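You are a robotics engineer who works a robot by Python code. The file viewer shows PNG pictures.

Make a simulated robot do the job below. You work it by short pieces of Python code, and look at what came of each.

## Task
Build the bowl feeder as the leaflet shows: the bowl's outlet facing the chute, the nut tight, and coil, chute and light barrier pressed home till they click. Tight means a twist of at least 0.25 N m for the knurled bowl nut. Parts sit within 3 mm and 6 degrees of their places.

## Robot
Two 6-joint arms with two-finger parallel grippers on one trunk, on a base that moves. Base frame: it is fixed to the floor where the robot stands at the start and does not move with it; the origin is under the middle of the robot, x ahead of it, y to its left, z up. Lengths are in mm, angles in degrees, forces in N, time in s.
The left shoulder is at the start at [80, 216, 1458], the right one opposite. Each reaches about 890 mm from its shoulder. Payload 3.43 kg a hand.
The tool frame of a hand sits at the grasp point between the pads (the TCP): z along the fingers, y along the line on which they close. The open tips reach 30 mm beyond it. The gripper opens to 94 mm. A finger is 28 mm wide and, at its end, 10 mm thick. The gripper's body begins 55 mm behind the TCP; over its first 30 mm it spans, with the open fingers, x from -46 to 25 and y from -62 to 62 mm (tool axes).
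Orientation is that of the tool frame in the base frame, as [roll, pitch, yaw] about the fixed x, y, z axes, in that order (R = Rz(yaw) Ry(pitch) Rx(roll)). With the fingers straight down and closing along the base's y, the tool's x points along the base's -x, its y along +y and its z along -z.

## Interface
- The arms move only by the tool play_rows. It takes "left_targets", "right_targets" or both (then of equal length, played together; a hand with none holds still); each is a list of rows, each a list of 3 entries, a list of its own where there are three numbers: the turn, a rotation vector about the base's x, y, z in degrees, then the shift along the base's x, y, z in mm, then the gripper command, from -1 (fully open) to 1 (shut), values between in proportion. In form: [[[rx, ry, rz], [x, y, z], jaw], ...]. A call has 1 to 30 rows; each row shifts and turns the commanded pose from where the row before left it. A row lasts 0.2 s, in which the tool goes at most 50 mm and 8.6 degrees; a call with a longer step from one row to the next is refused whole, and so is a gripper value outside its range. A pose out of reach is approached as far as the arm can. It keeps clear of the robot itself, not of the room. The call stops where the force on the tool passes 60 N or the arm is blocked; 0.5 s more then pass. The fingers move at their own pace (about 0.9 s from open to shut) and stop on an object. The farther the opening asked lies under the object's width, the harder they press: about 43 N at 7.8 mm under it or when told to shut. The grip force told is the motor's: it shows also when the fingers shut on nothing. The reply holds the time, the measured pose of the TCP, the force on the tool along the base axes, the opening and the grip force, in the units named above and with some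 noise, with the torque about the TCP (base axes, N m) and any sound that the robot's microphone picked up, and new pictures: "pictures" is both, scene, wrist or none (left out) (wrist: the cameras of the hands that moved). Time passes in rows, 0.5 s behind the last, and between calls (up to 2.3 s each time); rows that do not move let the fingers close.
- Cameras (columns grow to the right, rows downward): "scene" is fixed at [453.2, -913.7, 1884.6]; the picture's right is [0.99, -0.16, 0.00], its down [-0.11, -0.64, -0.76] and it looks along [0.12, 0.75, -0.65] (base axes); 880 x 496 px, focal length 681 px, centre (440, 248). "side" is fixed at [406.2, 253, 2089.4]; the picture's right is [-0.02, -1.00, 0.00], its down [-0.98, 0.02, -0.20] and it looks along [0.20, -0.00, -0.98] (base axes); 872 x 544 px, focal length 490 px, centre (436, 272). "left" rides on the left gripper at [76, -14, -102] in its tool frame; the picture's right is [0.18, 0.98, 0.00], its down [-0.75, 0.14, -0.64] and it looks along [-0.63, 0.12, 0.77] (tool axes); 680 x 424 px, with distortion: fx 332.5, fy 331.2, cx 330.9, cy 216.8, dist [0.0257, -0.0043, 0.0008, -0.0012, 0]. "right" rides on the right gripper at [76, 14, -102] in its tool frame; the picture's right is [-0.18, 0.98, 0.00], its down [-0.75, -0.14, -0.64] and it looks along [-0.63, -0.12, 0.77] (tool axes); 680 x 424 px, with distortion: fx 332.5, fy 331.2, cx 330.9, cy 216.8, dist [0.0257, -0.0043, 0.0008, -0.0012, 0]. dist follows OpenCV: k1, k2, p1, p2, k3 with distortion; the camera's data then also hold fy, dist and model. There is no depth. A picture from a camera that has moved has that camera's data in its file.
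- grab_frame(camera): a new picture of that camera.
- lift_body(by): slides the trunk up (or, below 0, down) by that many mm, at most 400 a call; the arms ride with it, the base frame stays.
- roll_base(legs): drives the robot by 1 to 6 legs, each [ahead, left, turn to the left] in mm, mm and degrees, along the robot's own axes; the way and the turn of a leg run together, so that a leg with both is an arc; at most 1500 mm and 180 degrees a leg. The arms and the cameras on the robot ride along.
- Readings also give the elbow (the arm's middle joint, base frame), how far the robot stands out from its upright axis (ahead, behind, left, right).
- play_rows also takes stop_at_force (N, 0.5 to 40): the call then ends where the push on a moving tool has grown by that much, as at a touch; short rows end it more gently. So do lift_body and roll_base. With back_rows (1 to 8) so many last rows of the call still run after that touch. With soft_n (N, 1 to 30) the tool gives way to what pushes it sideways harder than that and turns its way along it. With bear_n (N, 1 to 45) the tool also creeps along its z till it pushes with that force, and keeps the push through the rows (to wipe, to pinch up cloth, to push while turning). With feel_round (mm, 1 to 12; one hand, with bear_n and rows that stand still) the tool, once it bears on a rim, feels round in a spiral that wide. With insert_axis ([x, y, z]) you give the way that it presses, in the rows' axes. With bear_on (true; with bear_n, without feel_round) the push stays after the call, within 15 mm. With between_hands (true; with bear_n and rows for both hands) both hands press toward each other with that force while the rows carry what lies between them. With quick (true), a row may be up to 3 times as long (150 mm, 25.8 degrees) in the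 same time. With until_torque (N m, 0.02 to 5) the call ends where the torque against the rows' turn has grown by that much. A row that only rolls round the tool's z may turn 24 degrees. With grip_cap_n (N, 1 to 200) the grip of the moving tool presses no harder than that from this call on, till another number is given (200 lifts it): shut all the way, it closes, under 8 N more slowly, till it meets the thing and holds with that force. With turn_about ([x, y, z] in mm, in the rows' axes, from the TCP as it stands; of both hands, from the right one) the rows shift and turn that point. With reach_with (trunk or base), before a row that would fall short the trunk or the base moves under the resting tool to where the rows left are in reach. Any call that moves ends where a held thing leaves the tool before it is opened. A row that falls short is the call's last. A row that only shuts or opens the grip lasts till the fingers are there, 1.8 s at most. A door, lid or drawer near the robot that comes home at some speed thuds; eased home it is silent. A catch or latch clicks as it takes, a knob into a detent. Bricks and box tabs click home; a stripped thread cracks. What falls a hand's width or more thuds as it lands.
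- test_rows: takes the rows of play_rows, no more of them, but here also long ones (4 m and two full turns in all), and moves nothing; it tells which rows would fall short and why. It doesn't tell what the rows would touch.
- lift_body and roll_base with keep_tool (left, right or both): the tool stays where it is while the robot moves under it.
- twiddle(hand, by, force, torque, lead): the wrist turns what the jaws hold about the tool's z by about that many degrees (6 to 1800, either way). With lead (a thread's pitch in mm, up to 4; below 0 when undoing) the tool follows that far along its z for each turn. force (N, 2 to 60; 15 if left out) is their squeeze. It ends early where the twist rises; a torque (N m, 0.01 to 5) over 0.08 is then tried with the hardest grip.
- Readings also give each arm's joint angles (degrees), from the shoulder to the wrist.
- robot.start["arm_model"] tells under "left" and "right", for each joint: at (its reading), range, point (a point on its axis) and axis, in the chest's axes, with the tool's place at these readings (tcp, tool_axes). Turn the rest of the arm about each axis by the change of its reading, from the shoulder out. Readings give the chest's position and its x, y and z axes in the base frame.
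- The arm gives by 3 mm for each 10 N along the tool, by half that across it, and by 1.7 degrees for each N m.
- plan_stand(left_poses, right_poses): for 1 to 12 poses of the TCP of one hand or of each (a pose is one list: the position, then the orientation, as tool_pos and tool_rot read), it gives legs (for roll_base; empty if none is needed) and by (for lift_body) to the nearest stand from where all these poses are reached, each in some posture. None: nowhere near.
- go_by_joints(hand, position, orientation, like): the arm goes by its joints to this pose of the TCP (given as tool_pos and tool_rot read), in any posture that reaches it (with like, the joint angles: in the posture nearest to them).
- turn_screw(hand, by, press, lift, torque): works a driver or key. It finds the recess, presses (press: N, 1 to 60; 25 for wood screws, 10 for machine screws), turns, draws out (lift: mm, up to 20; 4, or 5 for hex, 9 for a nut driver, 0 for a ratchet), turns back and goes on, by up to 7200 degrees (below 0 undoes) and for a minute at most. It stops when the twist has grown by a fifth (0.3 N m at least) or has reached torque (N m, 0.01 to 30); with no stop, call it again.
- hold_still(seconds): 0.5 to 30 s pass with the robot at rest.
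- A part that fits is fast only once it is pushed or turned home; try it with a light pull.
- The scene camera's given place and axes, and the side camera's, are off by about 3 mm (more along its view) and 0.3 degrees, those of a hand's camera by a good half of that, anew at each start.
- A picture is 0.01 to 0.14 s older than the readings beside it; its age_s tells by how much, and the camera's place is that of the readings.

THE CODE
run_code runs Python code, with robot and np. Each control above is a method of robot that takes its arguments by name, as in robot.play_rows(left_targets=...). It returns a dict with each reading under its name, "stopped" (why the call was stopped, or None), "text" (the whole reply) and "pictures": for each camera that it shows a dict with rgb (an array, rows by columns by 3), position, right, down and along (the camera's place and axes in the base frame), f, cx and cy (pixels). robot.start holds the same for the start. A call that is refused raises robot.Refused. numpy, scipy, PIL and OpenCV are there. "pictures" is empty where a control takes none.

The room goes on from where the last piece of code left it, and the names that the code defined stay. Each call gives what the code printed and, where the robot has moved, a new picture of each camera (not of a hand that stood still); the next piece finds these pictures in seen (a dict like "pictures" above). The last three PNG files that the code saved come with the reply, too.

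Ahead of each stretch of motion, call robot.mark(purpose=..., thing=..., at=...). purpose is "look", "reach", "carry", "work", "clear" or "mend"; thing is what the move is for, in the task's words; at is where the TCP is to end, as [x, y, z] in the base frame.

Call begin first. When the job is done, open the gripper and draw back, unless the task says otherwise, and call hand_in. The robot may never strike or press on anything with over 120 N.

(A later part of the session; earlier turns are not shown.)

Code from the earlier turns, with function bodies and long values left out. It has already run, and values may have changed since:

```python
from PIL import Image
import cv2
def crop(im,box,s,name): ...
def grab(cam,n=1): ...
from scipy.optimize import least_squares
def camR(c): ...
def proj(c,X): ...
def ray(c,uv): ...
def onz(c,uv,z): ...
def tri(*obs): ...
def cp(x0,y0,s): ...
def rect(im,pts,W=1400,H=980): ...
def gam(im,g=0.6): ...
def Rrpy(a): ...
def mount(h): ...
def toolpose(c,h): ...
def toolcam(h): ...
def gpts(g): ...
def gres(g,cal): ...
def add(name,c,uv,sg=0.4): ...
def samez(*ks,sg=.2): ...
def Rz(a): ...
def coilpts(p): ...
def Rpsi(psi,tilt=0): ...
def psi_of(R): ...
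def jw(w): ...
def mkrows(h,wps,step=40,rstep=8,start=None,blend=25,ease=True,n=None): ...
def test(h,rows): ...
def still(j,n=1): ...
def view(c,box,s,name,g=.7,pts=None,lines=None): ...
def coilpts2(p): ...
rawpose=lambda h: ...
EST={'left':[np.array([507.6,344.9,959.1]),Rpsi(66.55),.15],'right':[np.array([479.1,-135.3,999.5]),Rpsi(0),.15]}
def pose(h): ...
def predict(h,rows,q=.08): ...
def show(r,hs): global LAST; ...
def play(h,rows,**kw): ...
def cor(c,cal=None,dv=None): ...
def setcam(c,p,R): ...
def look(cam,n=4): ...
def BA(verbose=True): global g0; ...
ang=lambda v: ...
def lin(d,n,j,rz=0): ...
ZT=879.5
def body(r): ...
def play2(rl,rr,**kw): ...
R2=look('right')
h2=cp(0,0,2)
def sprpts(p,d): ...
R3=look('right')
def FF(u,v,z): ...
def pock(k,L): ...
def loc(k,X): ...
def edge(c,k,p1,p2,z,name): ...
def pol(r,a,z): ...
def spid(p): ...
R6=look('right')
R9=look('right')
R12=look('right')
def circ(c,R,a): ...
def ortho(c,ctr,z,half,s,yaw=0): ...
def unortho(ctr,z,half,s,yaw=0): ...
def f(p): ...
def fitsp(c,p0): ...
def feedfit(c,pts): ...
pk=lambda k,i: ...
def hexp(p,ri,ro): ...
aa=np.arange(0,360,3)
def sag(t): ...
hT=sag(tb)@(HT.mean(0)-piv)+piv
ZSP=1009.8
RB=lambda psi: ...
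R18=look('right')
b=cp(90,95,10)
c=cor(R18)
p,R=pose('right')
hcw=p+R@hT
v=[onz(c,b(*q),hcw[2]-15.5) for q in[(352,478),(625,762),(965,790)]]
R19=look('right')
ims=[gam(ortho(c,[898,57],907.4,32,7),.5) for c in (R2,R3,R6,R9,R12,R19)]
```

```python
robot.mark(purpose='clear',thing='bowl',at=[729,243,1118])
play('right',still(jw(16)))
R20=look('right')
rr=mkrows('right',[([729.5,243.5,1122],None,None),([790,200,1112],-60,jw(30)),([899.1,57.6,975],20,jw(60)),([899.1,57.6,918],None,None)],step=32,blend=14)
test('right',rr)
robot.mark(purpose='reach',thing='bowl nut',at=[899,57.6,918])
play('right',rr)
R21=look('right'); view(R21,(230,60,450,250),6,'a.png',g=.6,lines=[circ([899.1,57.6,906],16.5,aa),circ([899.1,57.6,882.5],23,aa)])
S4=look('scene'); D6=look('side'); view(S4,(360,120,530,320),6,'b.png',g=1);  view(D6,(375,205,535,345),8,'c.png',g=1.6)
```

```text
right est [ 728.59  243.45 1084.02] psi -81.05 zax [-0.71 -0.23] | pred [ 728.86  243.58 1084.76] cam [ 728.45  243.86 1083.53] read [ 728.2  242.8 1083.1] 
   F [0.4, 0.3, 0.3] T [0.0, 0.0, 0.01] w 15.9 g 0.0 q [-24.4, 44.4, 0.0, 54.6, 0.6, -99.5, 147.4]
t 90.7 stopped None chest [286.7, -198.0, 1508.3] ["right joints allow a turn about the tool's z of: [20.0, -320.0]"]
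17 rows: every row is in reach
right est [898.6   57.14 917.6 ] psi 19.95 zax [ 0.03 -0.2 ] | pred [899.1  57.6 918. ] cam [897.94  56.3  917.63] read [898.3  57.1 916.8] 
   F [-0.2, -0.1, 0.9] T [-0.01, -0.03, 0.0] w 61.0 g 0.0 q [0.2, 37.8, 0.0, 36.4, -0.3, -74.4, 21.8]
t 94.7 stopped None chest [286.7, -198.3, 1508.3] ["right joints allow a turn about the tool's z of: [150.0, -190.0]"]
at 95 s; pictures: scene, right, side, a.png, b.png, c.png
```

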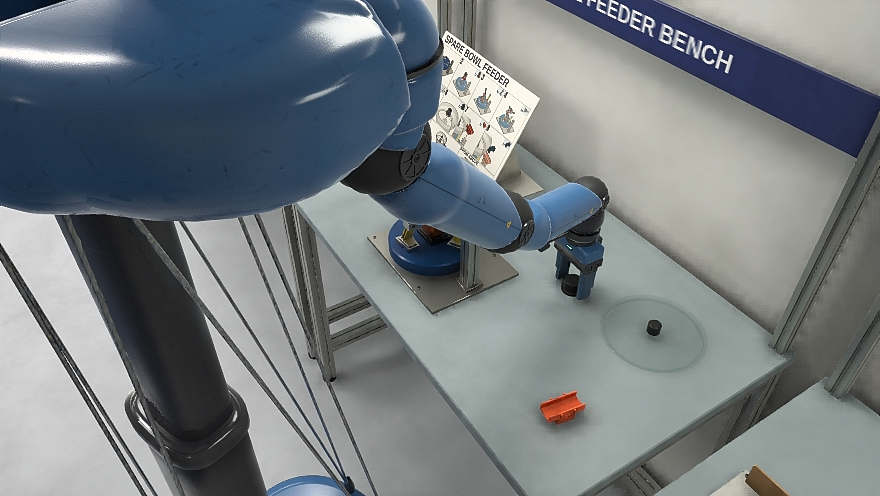

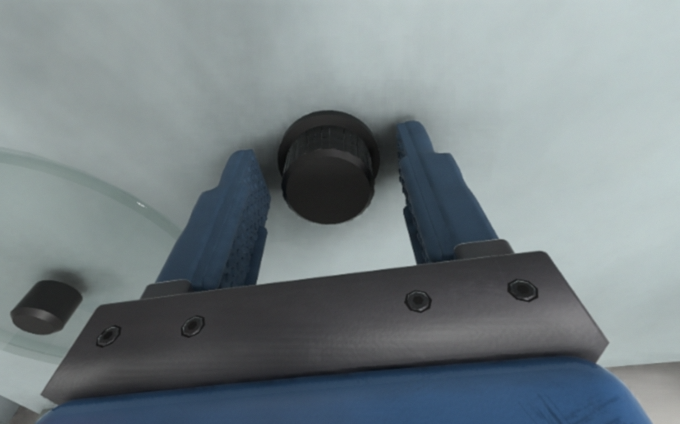

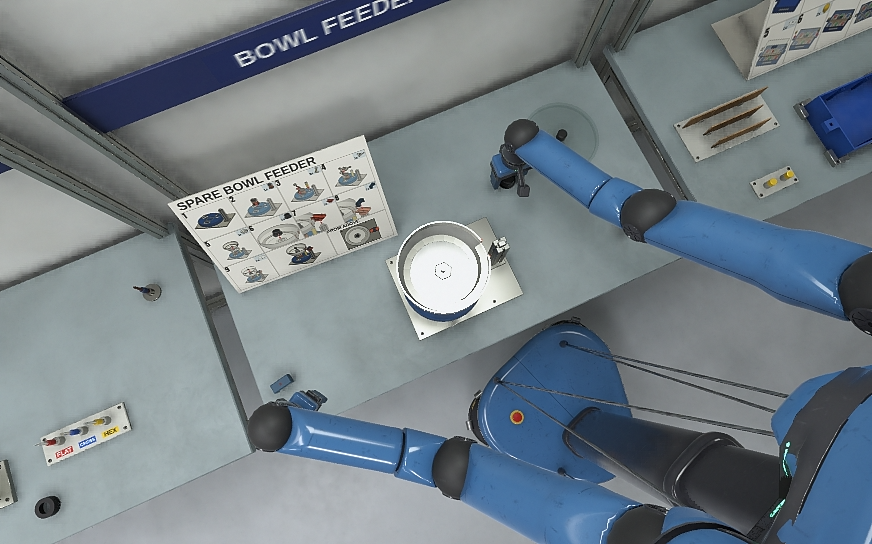

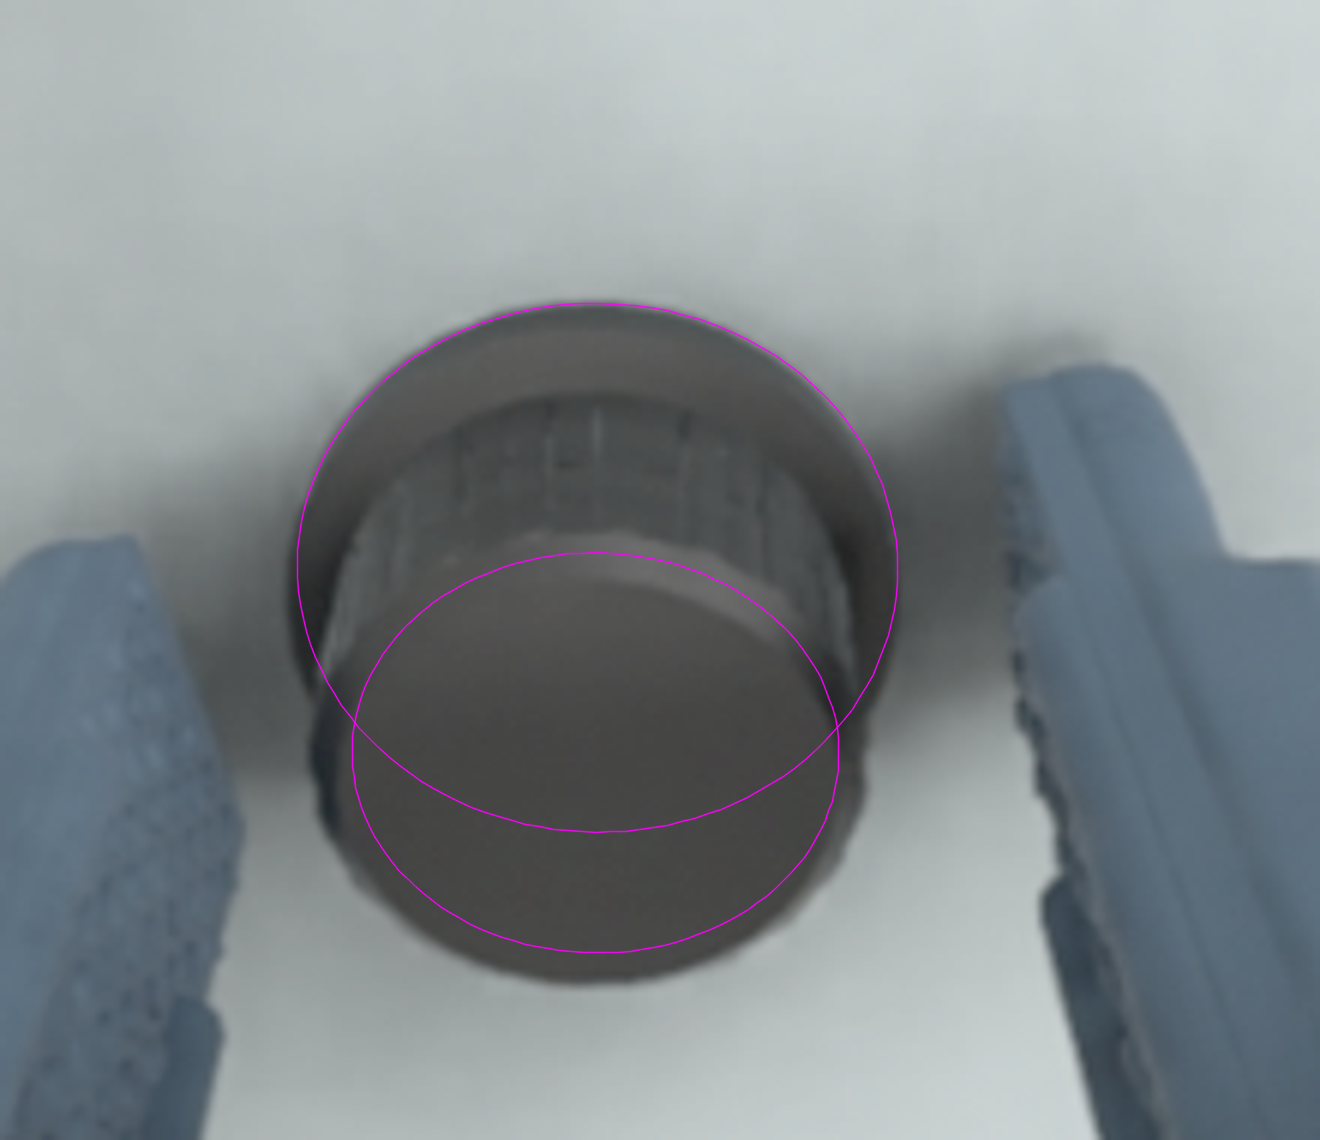

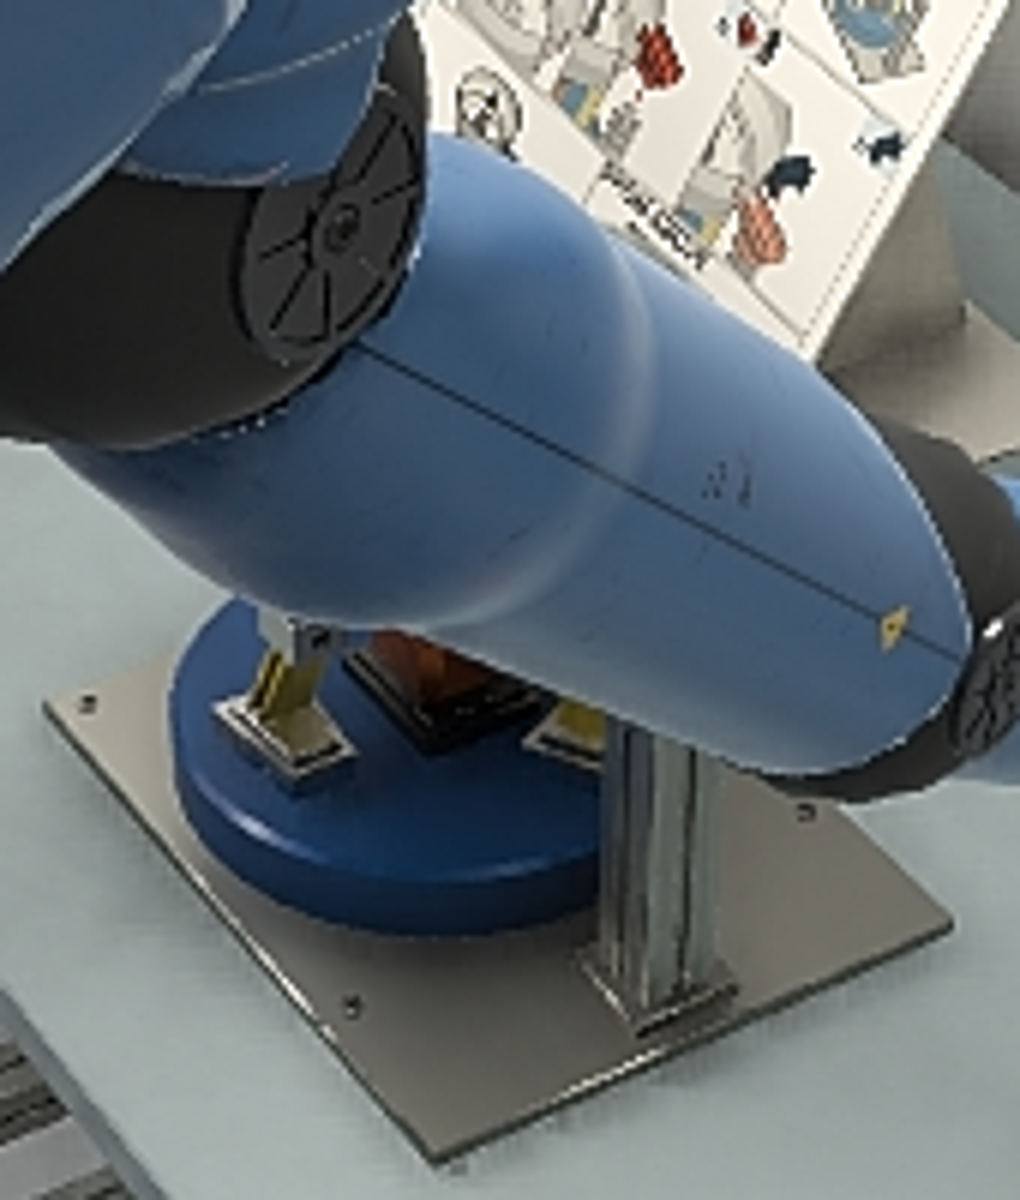

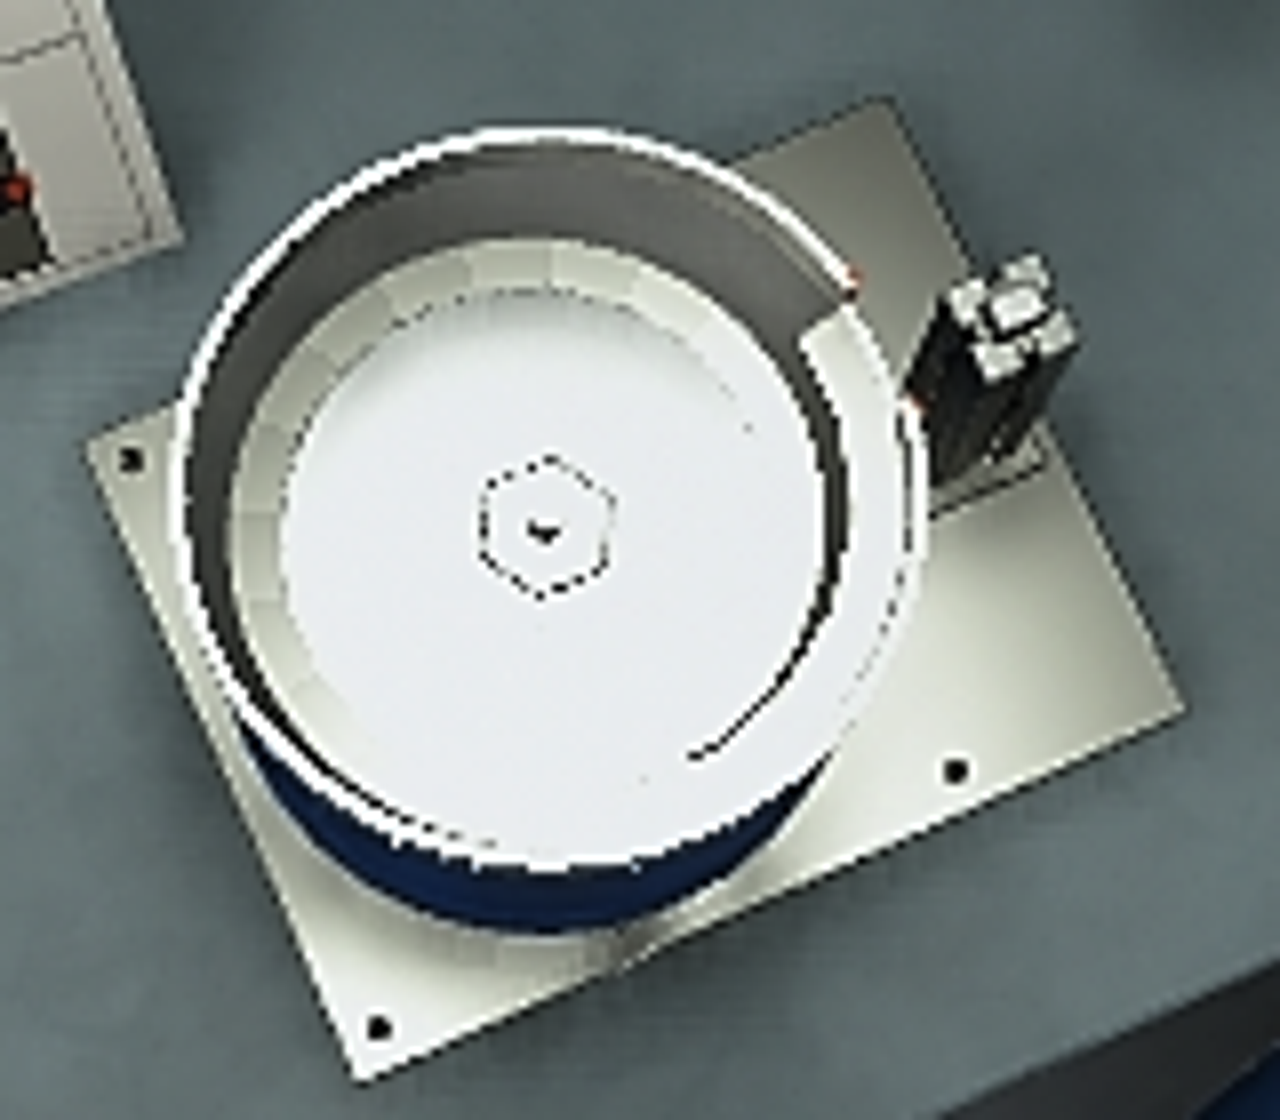

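```python
b=cp(230,60,6); c=cor(R21)
sets=[([(595,303),(420,356),(770,355)],0,0),([(595,330),(286,580),(900,570)],1,0),([(595,578),(595,985),(338,770),(843,775),(450,945),(740,948)],2,1)]
def f(p): return np.r_[[np.linalg.norm(onz(c,b(*q),[ZT,p[2],p[3]][iz])[:2]-p[:2])-p[4+ir] for l,iz,ir in sets for q in l],(p[3]-906)*.3,(p[2]-ZT-3.5)*.3]
s=least_squares(f,[899,57,883,906,23,17]); print(s.x,s.fun); p,R=pose('right')
d=np.r_[s.x[:2],897]-(p+R@[0,0,p[2]-897]); d[2]=0; print(d)
play('right',lin(d,1,jw(44))+still(1))
R22=look('right'); zn=pose('right')[0][2]-ZT
SC=np.array([632.0,230.7])
rows=mkrows('right',[([897,59,990],None,None),([800,135,1128],70,None),([660,215,1128],160,None),([*SC,1108],180,None),([*SC,1041.2+6+zn],None,None)],step=32,rstep=8.2,blend=16)
t=test('right',rows)
if 'every row' in t['text'] and 32<LAST['right_width']<40 and len(rows)<=30:
    robot.mark(purpose='carry',thing='bowl nut',at=[632,231,1075])
    play('right',rows)
R23=look('right'); view(R23,(230,60,450,250),6,'a.png',g=.7); view(R23,(0,0,680,424),2,'b.png',g=1)
```

```text
[901.23  57.71 883.47 906.36  23.71  17.16] [ 0.21 -0.13  0.06 -0.1   0.04 -0.08 -0.12  0.04  0.21 -0.02 -0.24  0.13  0.11  0.14]
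[2.62 0.64 0.  ]
right est [901.17  57.13 917.22] psi 19.97 zax [ 0.01 -0.3 ] | pred [901.22  57.78 917.6 ] cam [901.35  55.71 916.82] read [900.9  57.3 916.9] 
   F [-0.9, -0.8, 0.2] T [-0.04, -0.02, 0.01] w 36.9 g 43.2 q [0.4, 39.0, 0.0, 34.1, -0.3, -73.4, 21.6]
t 95.9 stopped None chest [286.9, -198.0, 1508.3] ["right joints allow a turn about the tool's z of: [150.0, -190.0]"]
24 rows: every row is in reach
right est [ 633.9   232.36 1084.45] psi 180.00 zax [-0.06 -0.19] | pred [ 632.    230.7  1084.92] cam [ 634.1   231.72 1084.1 ] read [ 633.7  233.  1084.8] 
   F [0.0, -0.3, -1.1] T [0.02, -0.02, 0.0] w 36.9 g 43.6 q [-33.3, 35.9, 0.0, 70.4, 0.1, -106.6, -104.8]
t 101.1 stopped None chest [286.8, -198.1, 1508.3] ["right joints allow a turn about the tool's z of: [270.0, -60.0]"]
at 101 s; pictures: scene, right, side, a.png, b.png
```

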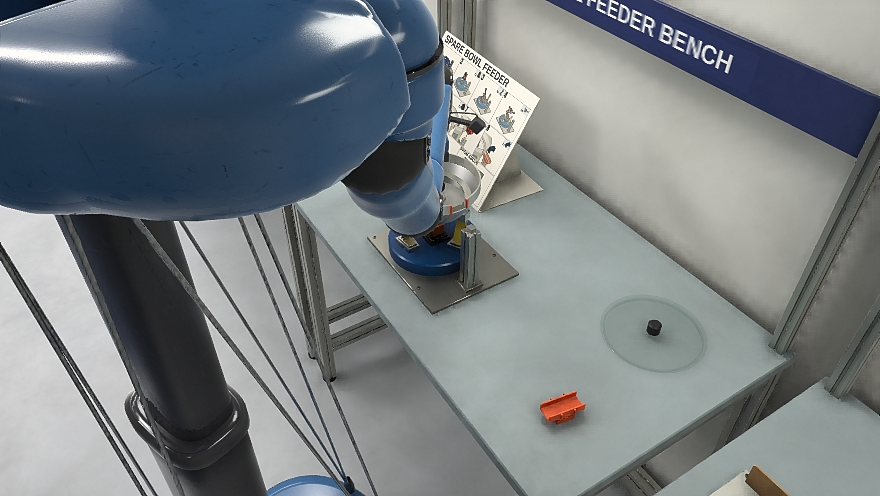

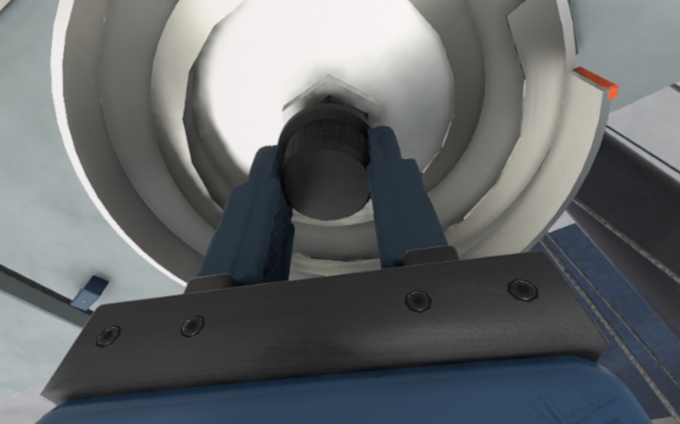

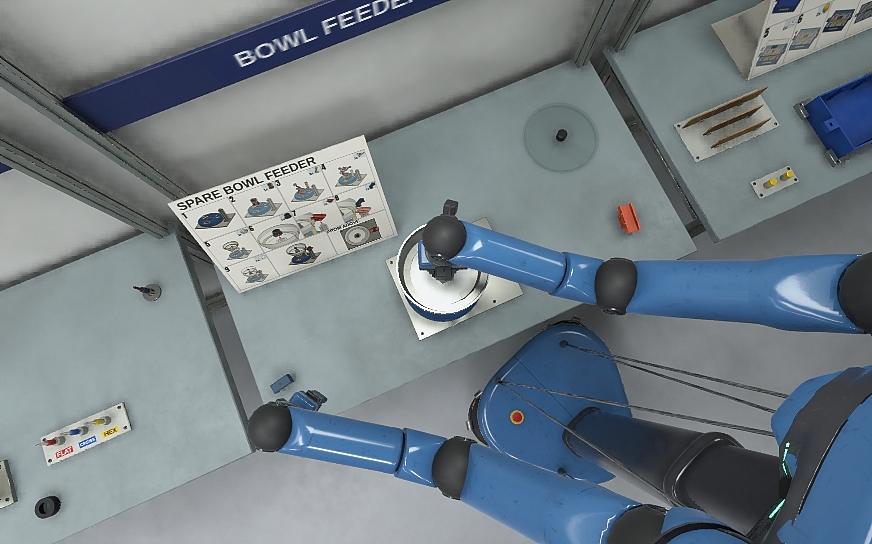

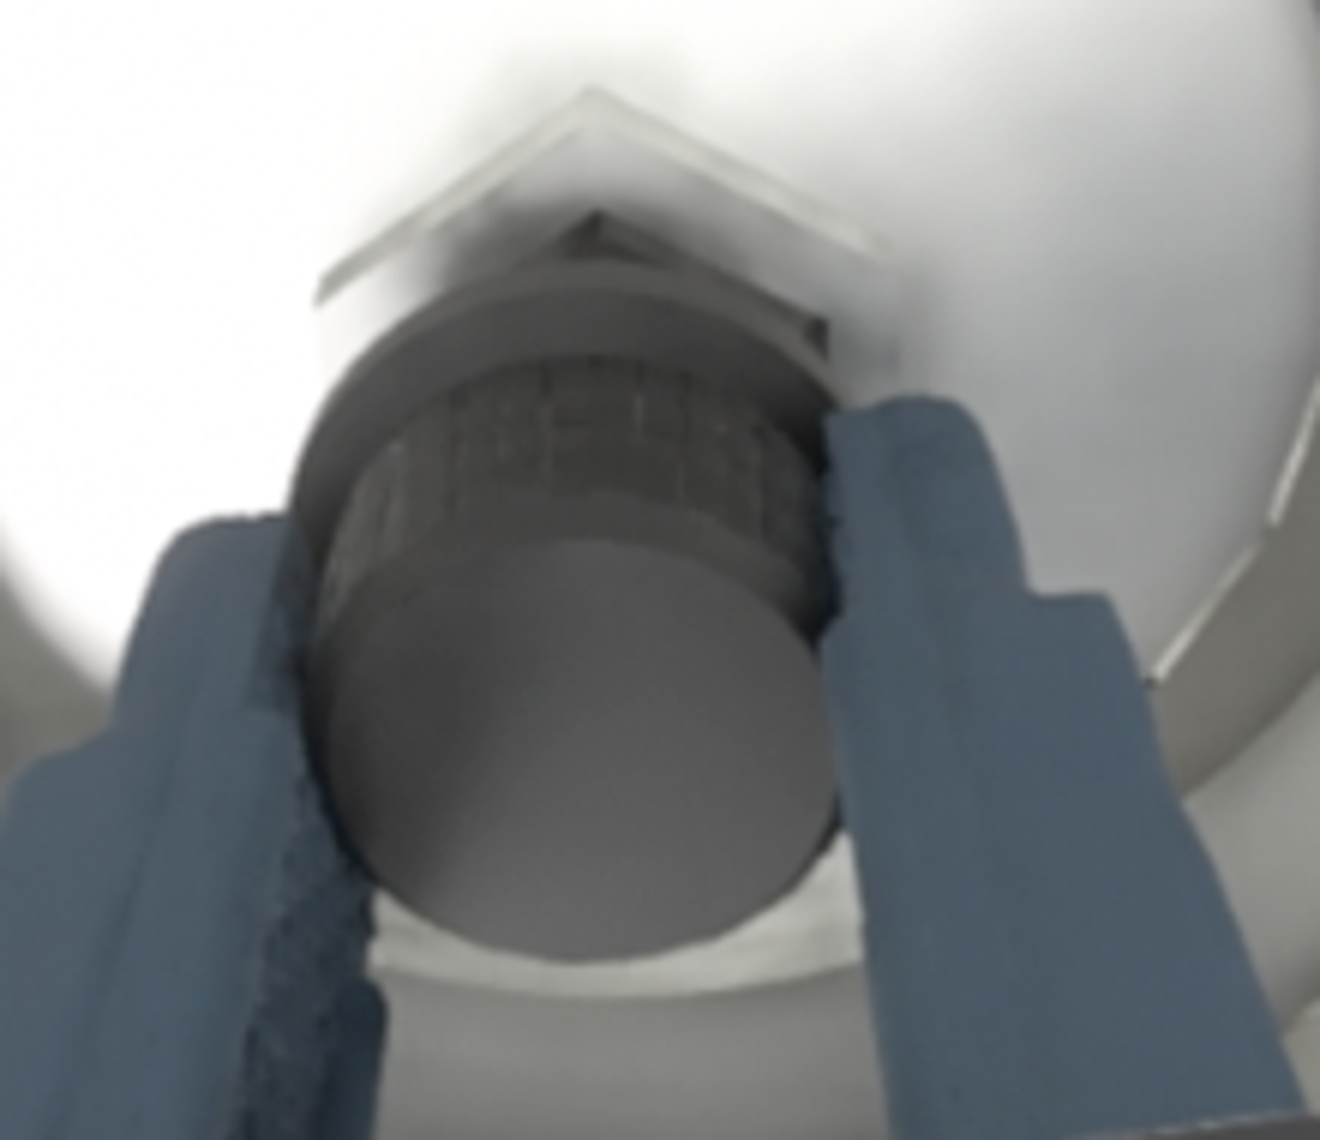

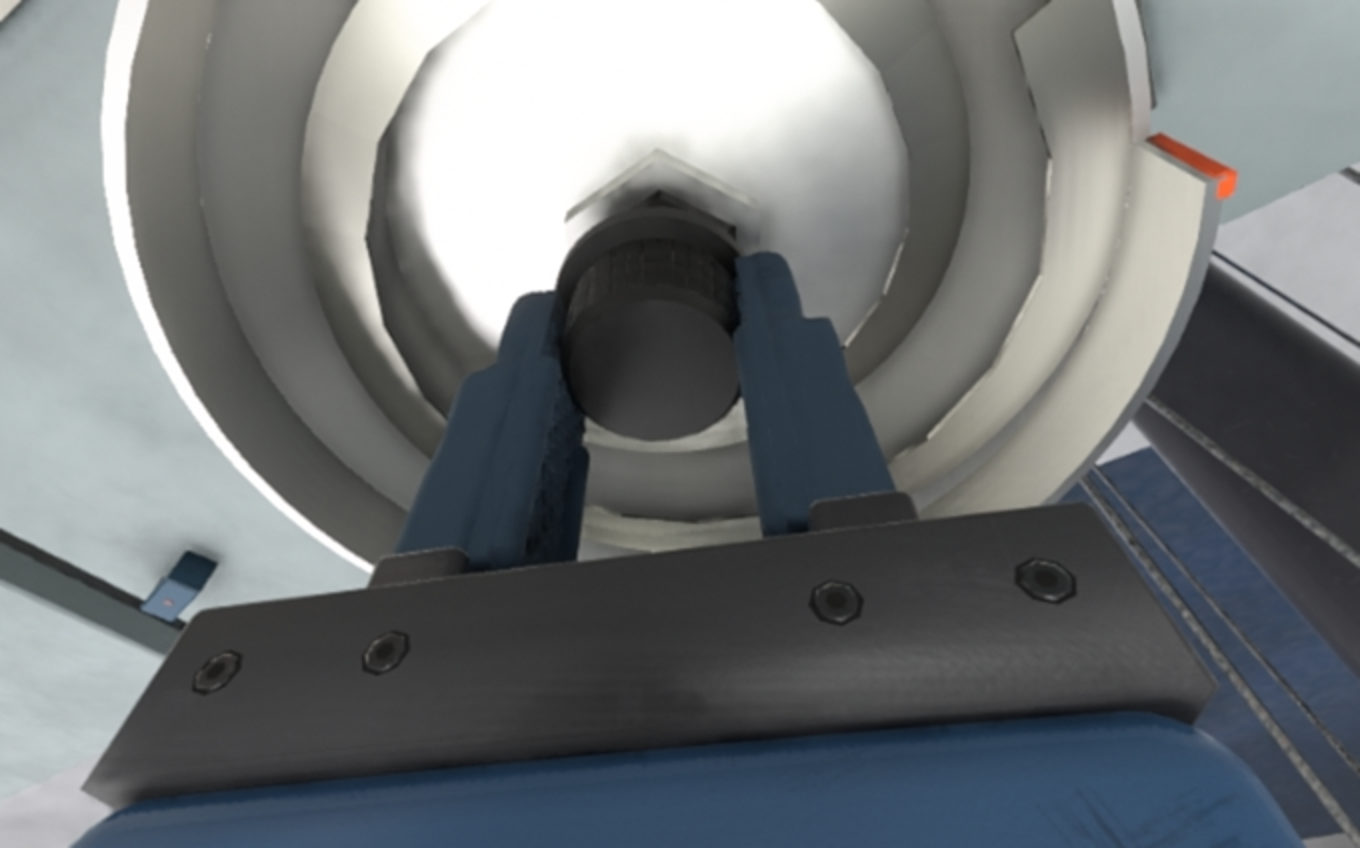

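```python
b=cp(230,60,6); c=cor(R23); p,R=pose('right')
rimq=[h2(*q) for q in[(101,130),(107,20),(131,310),(250,487),(1218,215),(1177,340),(1062,498)]]
def f(x):
    H=np.array([pol(21.1,x[3],0),pol(21.1,x[3]-60,0),pol(28,x[3],0),pol(28,x[3]+60,0)])+x[:3]
    return np.r_[(proj(c,H)-np.array([b(598,207),b(831,321),b(590,118),b(312,305)])).ravel(),(x[2]-1024)*.5]
s=least_squares(f,[632,231,1024,-7]); print('hex',s.x,s.fun); hx=s.x
s=least_squares(lambda x:[np.linalg.norm(onz(c,q,x[2])[:2]-x[:2])-100 for q in rimq],[632,231,1072]); print('rim',s.x,s.fun)
s=least_squares(lambda x:np.r_[[np.linalg.norm(onz(c,b(*q),p[2]-10.8)[:2]-x[:2])-x[2] for q in[(585,538),(585,963),(325,745),(420,908),(760,902)]]],[632,231,17]); print('nut',s.x,s.fun,p); nt=s.x
d=np.r_[hx[:2]-nt[:2],-2]; print(d)
if np.linalg.norm(d[:2])<4:
    r=play('right',lin(d,2,1)+lin([0,0,-20],10,1),stop_at_force=4)
R24=look('right'); view(R24,(230,60,450,250),6,'a.png',g=.7)
```

```text
hex [ 632.62  230.53 1024.16   -7.35] [ 0.21 -0.21 -0.73 -0.09  0.67 -0.26 -0.2   0.58  0.08]
rim [ 631.9   231.09 1073.16] [-0.44  0.39  0.17 -0.11 -0.04 -0.15  0.18]
nut [634.11 232.67  17.27] [-0.01  0.25  0.1  -0.25 -0.1 ] [ 633.9   232.36 1084.45]
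[-1.49 -2.13 -2.  ]
right est [ 629.67  230.08 1067.55] psi 179.99 zax [0.06 0.18] | pred [ 632.41  230.23 1062.45] cam [ 630.13  230.36 1068.52] read [ 629.2  229.8 1066.6] 
   F [-0.7, -0.7, -2.1] T [0.03, -0.03, 0.04] w 36.9 g 42.8 q [-33.5, 34.5, 0.0, 69.6, 0.0, -103.9, -104.6]
t 104.0 stopped stopped in row 12 (right hand): the force on the tool changed by as much as was asked; the commanded pose now lies on the row's line, as far along as the tool got chest [286.7, -198.2, 1508.3] ["right joints allow a turn about the tool's z of: [270.0, -60.0]", "stopped in row 12 (right hand): the force on the tool changed by as much as was asked; the commanded pose now lies on the row's line, as far along as the tool got"]
at 104 s; pictures: scene, right, side, a.png
```

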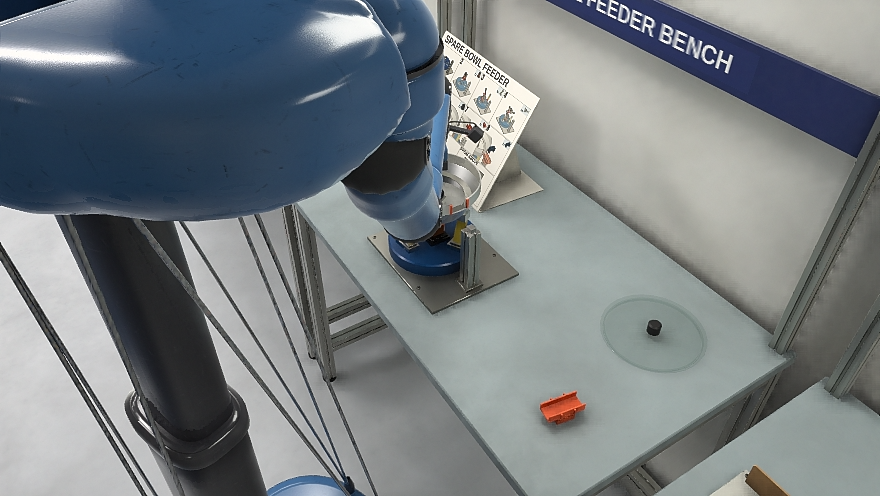

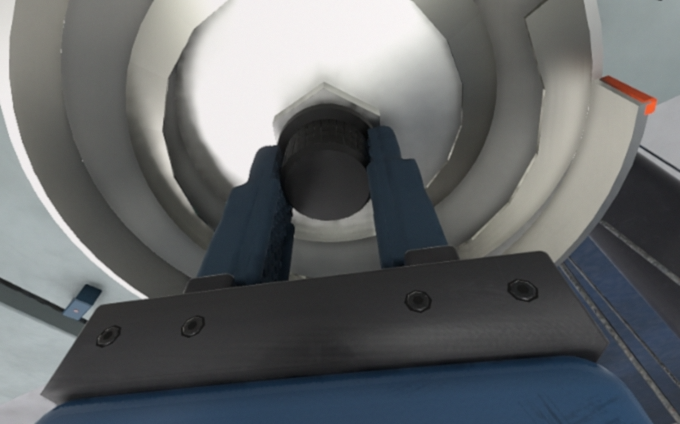

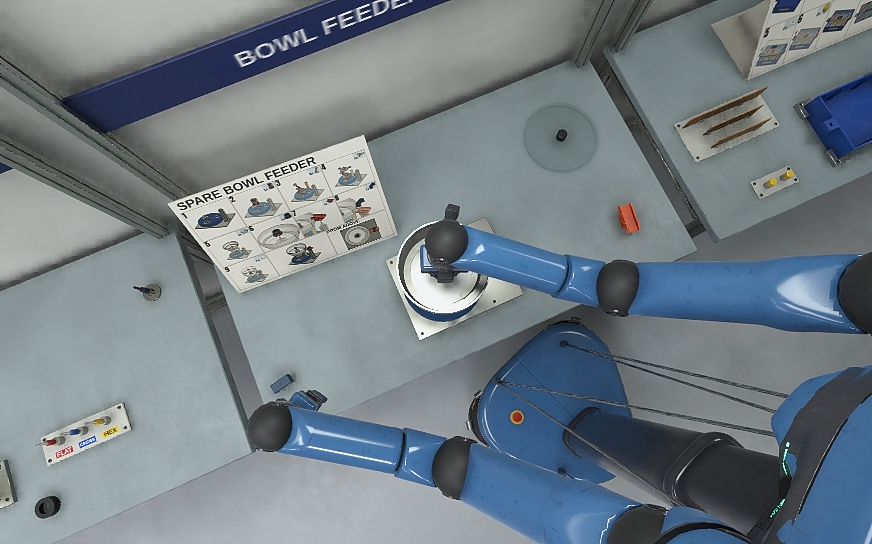

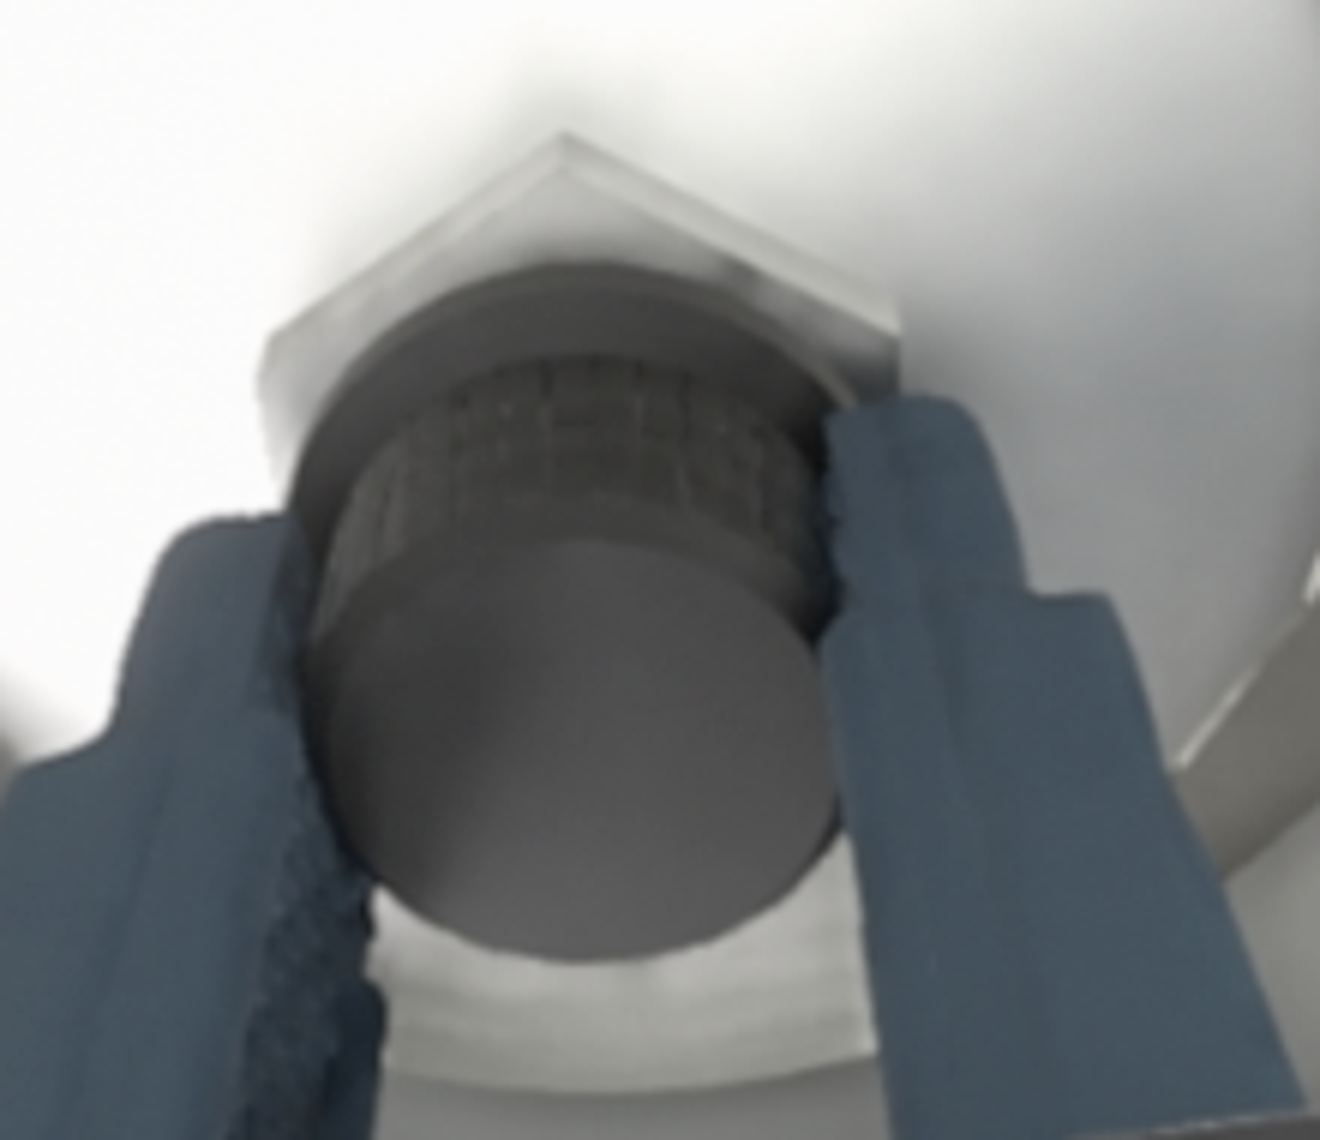

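```python
robot.mark(purpose='work',thing='bowl nut',at=[631,230,1062])
r=play('right',lin([0,0,0],14,1,-252),bear_n=4,until_torque=0.35)
R25=look('right'); view(R25,(230,60,450,250),6,'a.png',g=.7)
```

```text
right est [ 632.51  229.56 1066.82] psi -72.00 zax [-0.07 -0.07] | pred [ 629.67  230.08 1067.55] cam [ 632.03  229.62 1066.25] read [ 633.   229.5 1067.4] 
   F [1.6, -1.4, 2.5] T [-0.02, 0.01, 0.05] w 36.9 g 42.9 q [-33.2, 34.6, 0.0, 69.2, 0.1, -104.0, 147.1]
t 107.2 stopped None chest [287.5, -199.1, 1507.6] ["right joints allow a turn about the tool's z of: [20.0, -320.0]"]
at 107 s; pictures: scene, right, side, a.png
```

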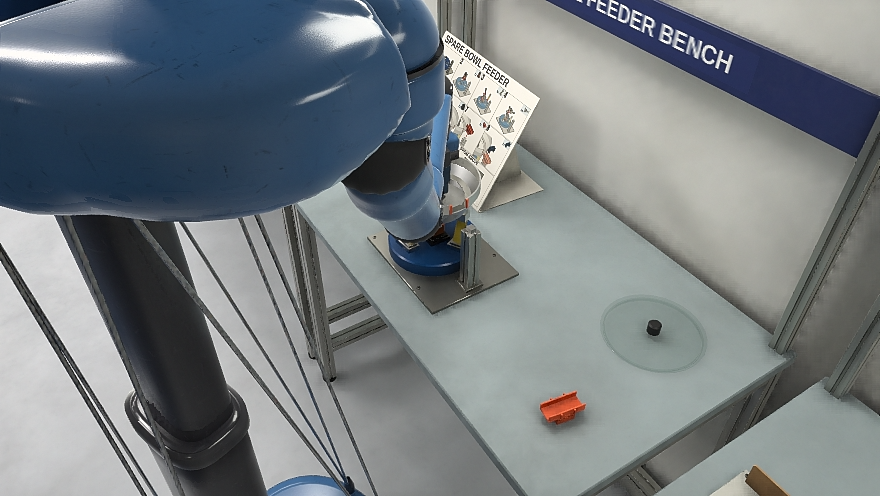

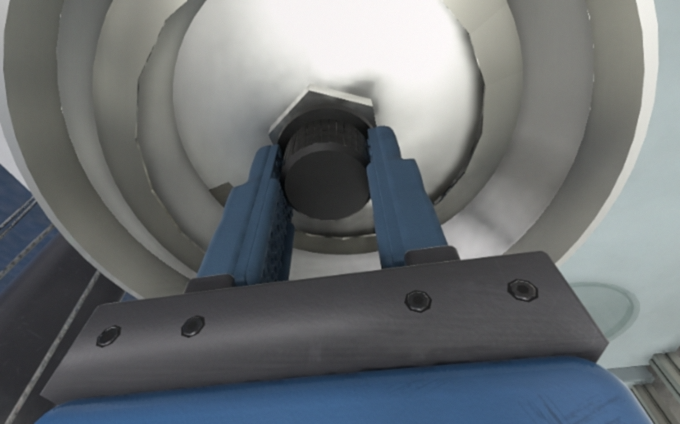

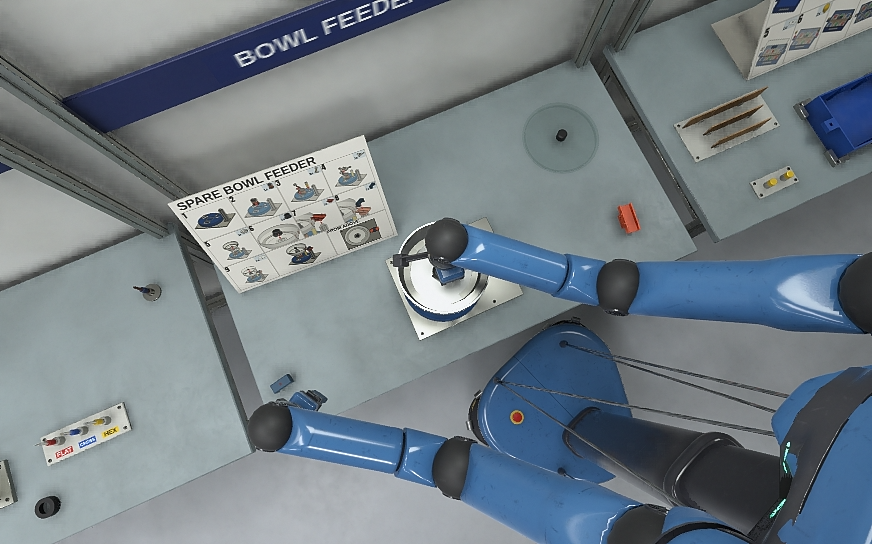

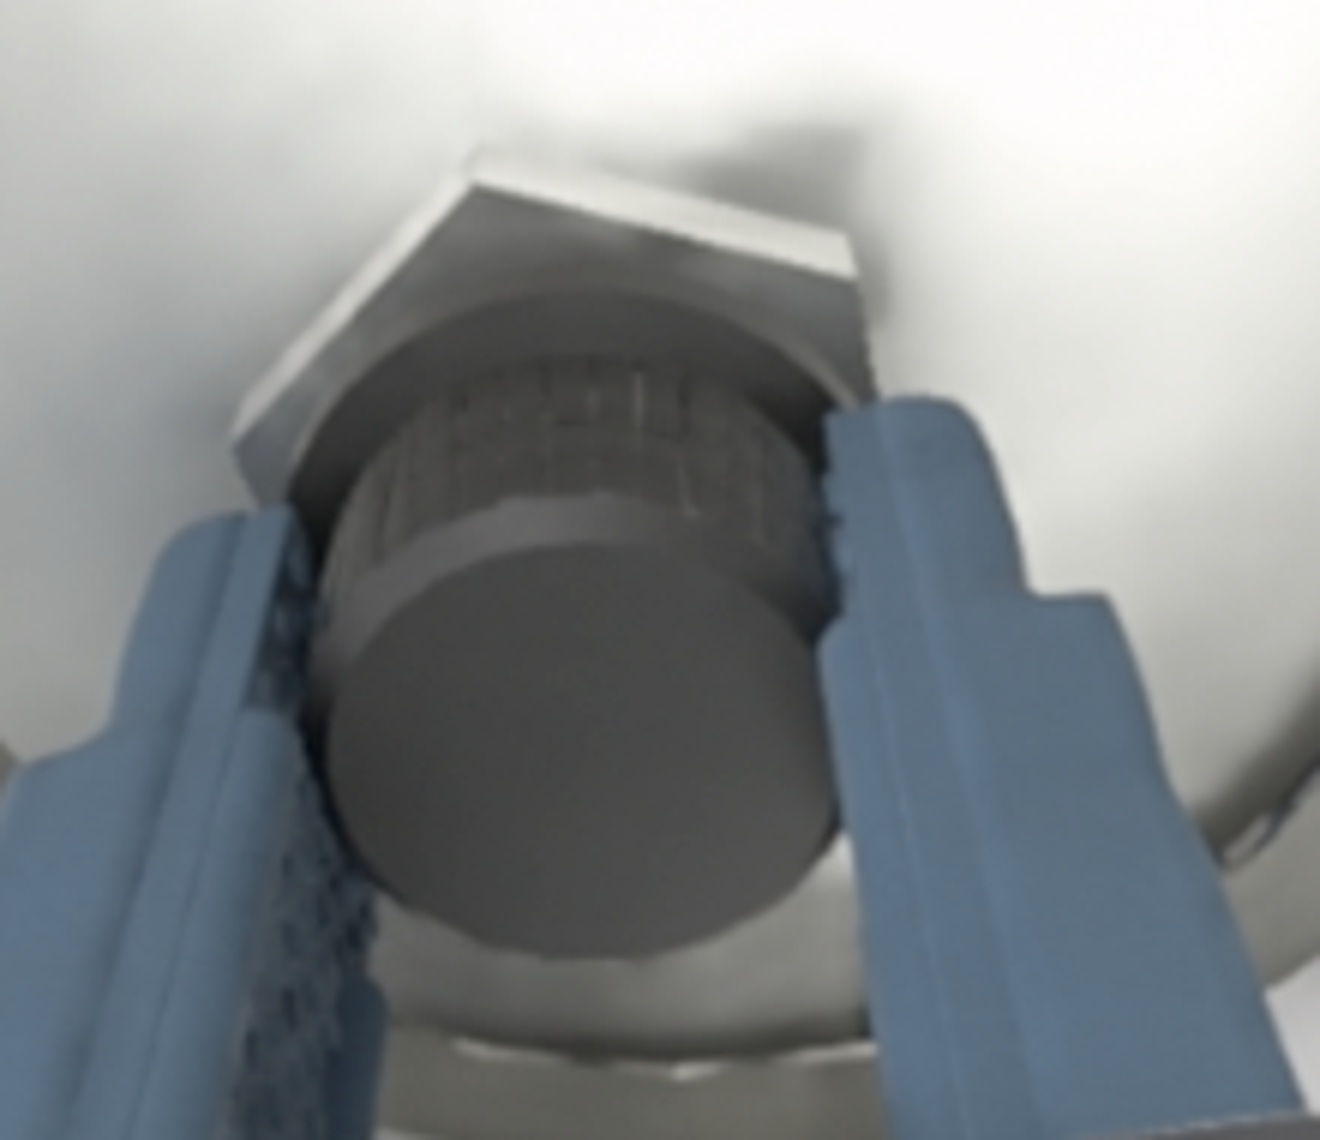

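```python
r=robot.twiddle(hand='right',by=1800,force=20,torque=0.4,lead=1.5)
EST['right'][2]=100; show(r,['right'])
R26=look('right'); view(R26,(230,60,450,250),6,'a.png',g=.7)
```

```text
right est [ 631.59  231.23 1061.13] psi 59.59 zax [0.1  0.05] | pred [ 632.51  229.56 1066.82] cam [ 630.98  230.96 1061.75] read [ 632.2  231.5 1060.5] 
   F [-0.3, 1.1, -0.7] T [-0.02, 0.01, 0.01] w 56.8 g 0.1 q [-33.3, 34.8, 0.0, 68.2, -0.2, -102.9, 15.4]
t 167.2 stopped the twist at the wrist rose to the torque asked for chest [287.0, -198.4, 1508.2] ['fingers rolled: 1186.0', 'strokes: 9', 'stopped: the twist at the wrist rose to the torque asked for']
at 167 s; pictures: scene, right, side, a.png
```

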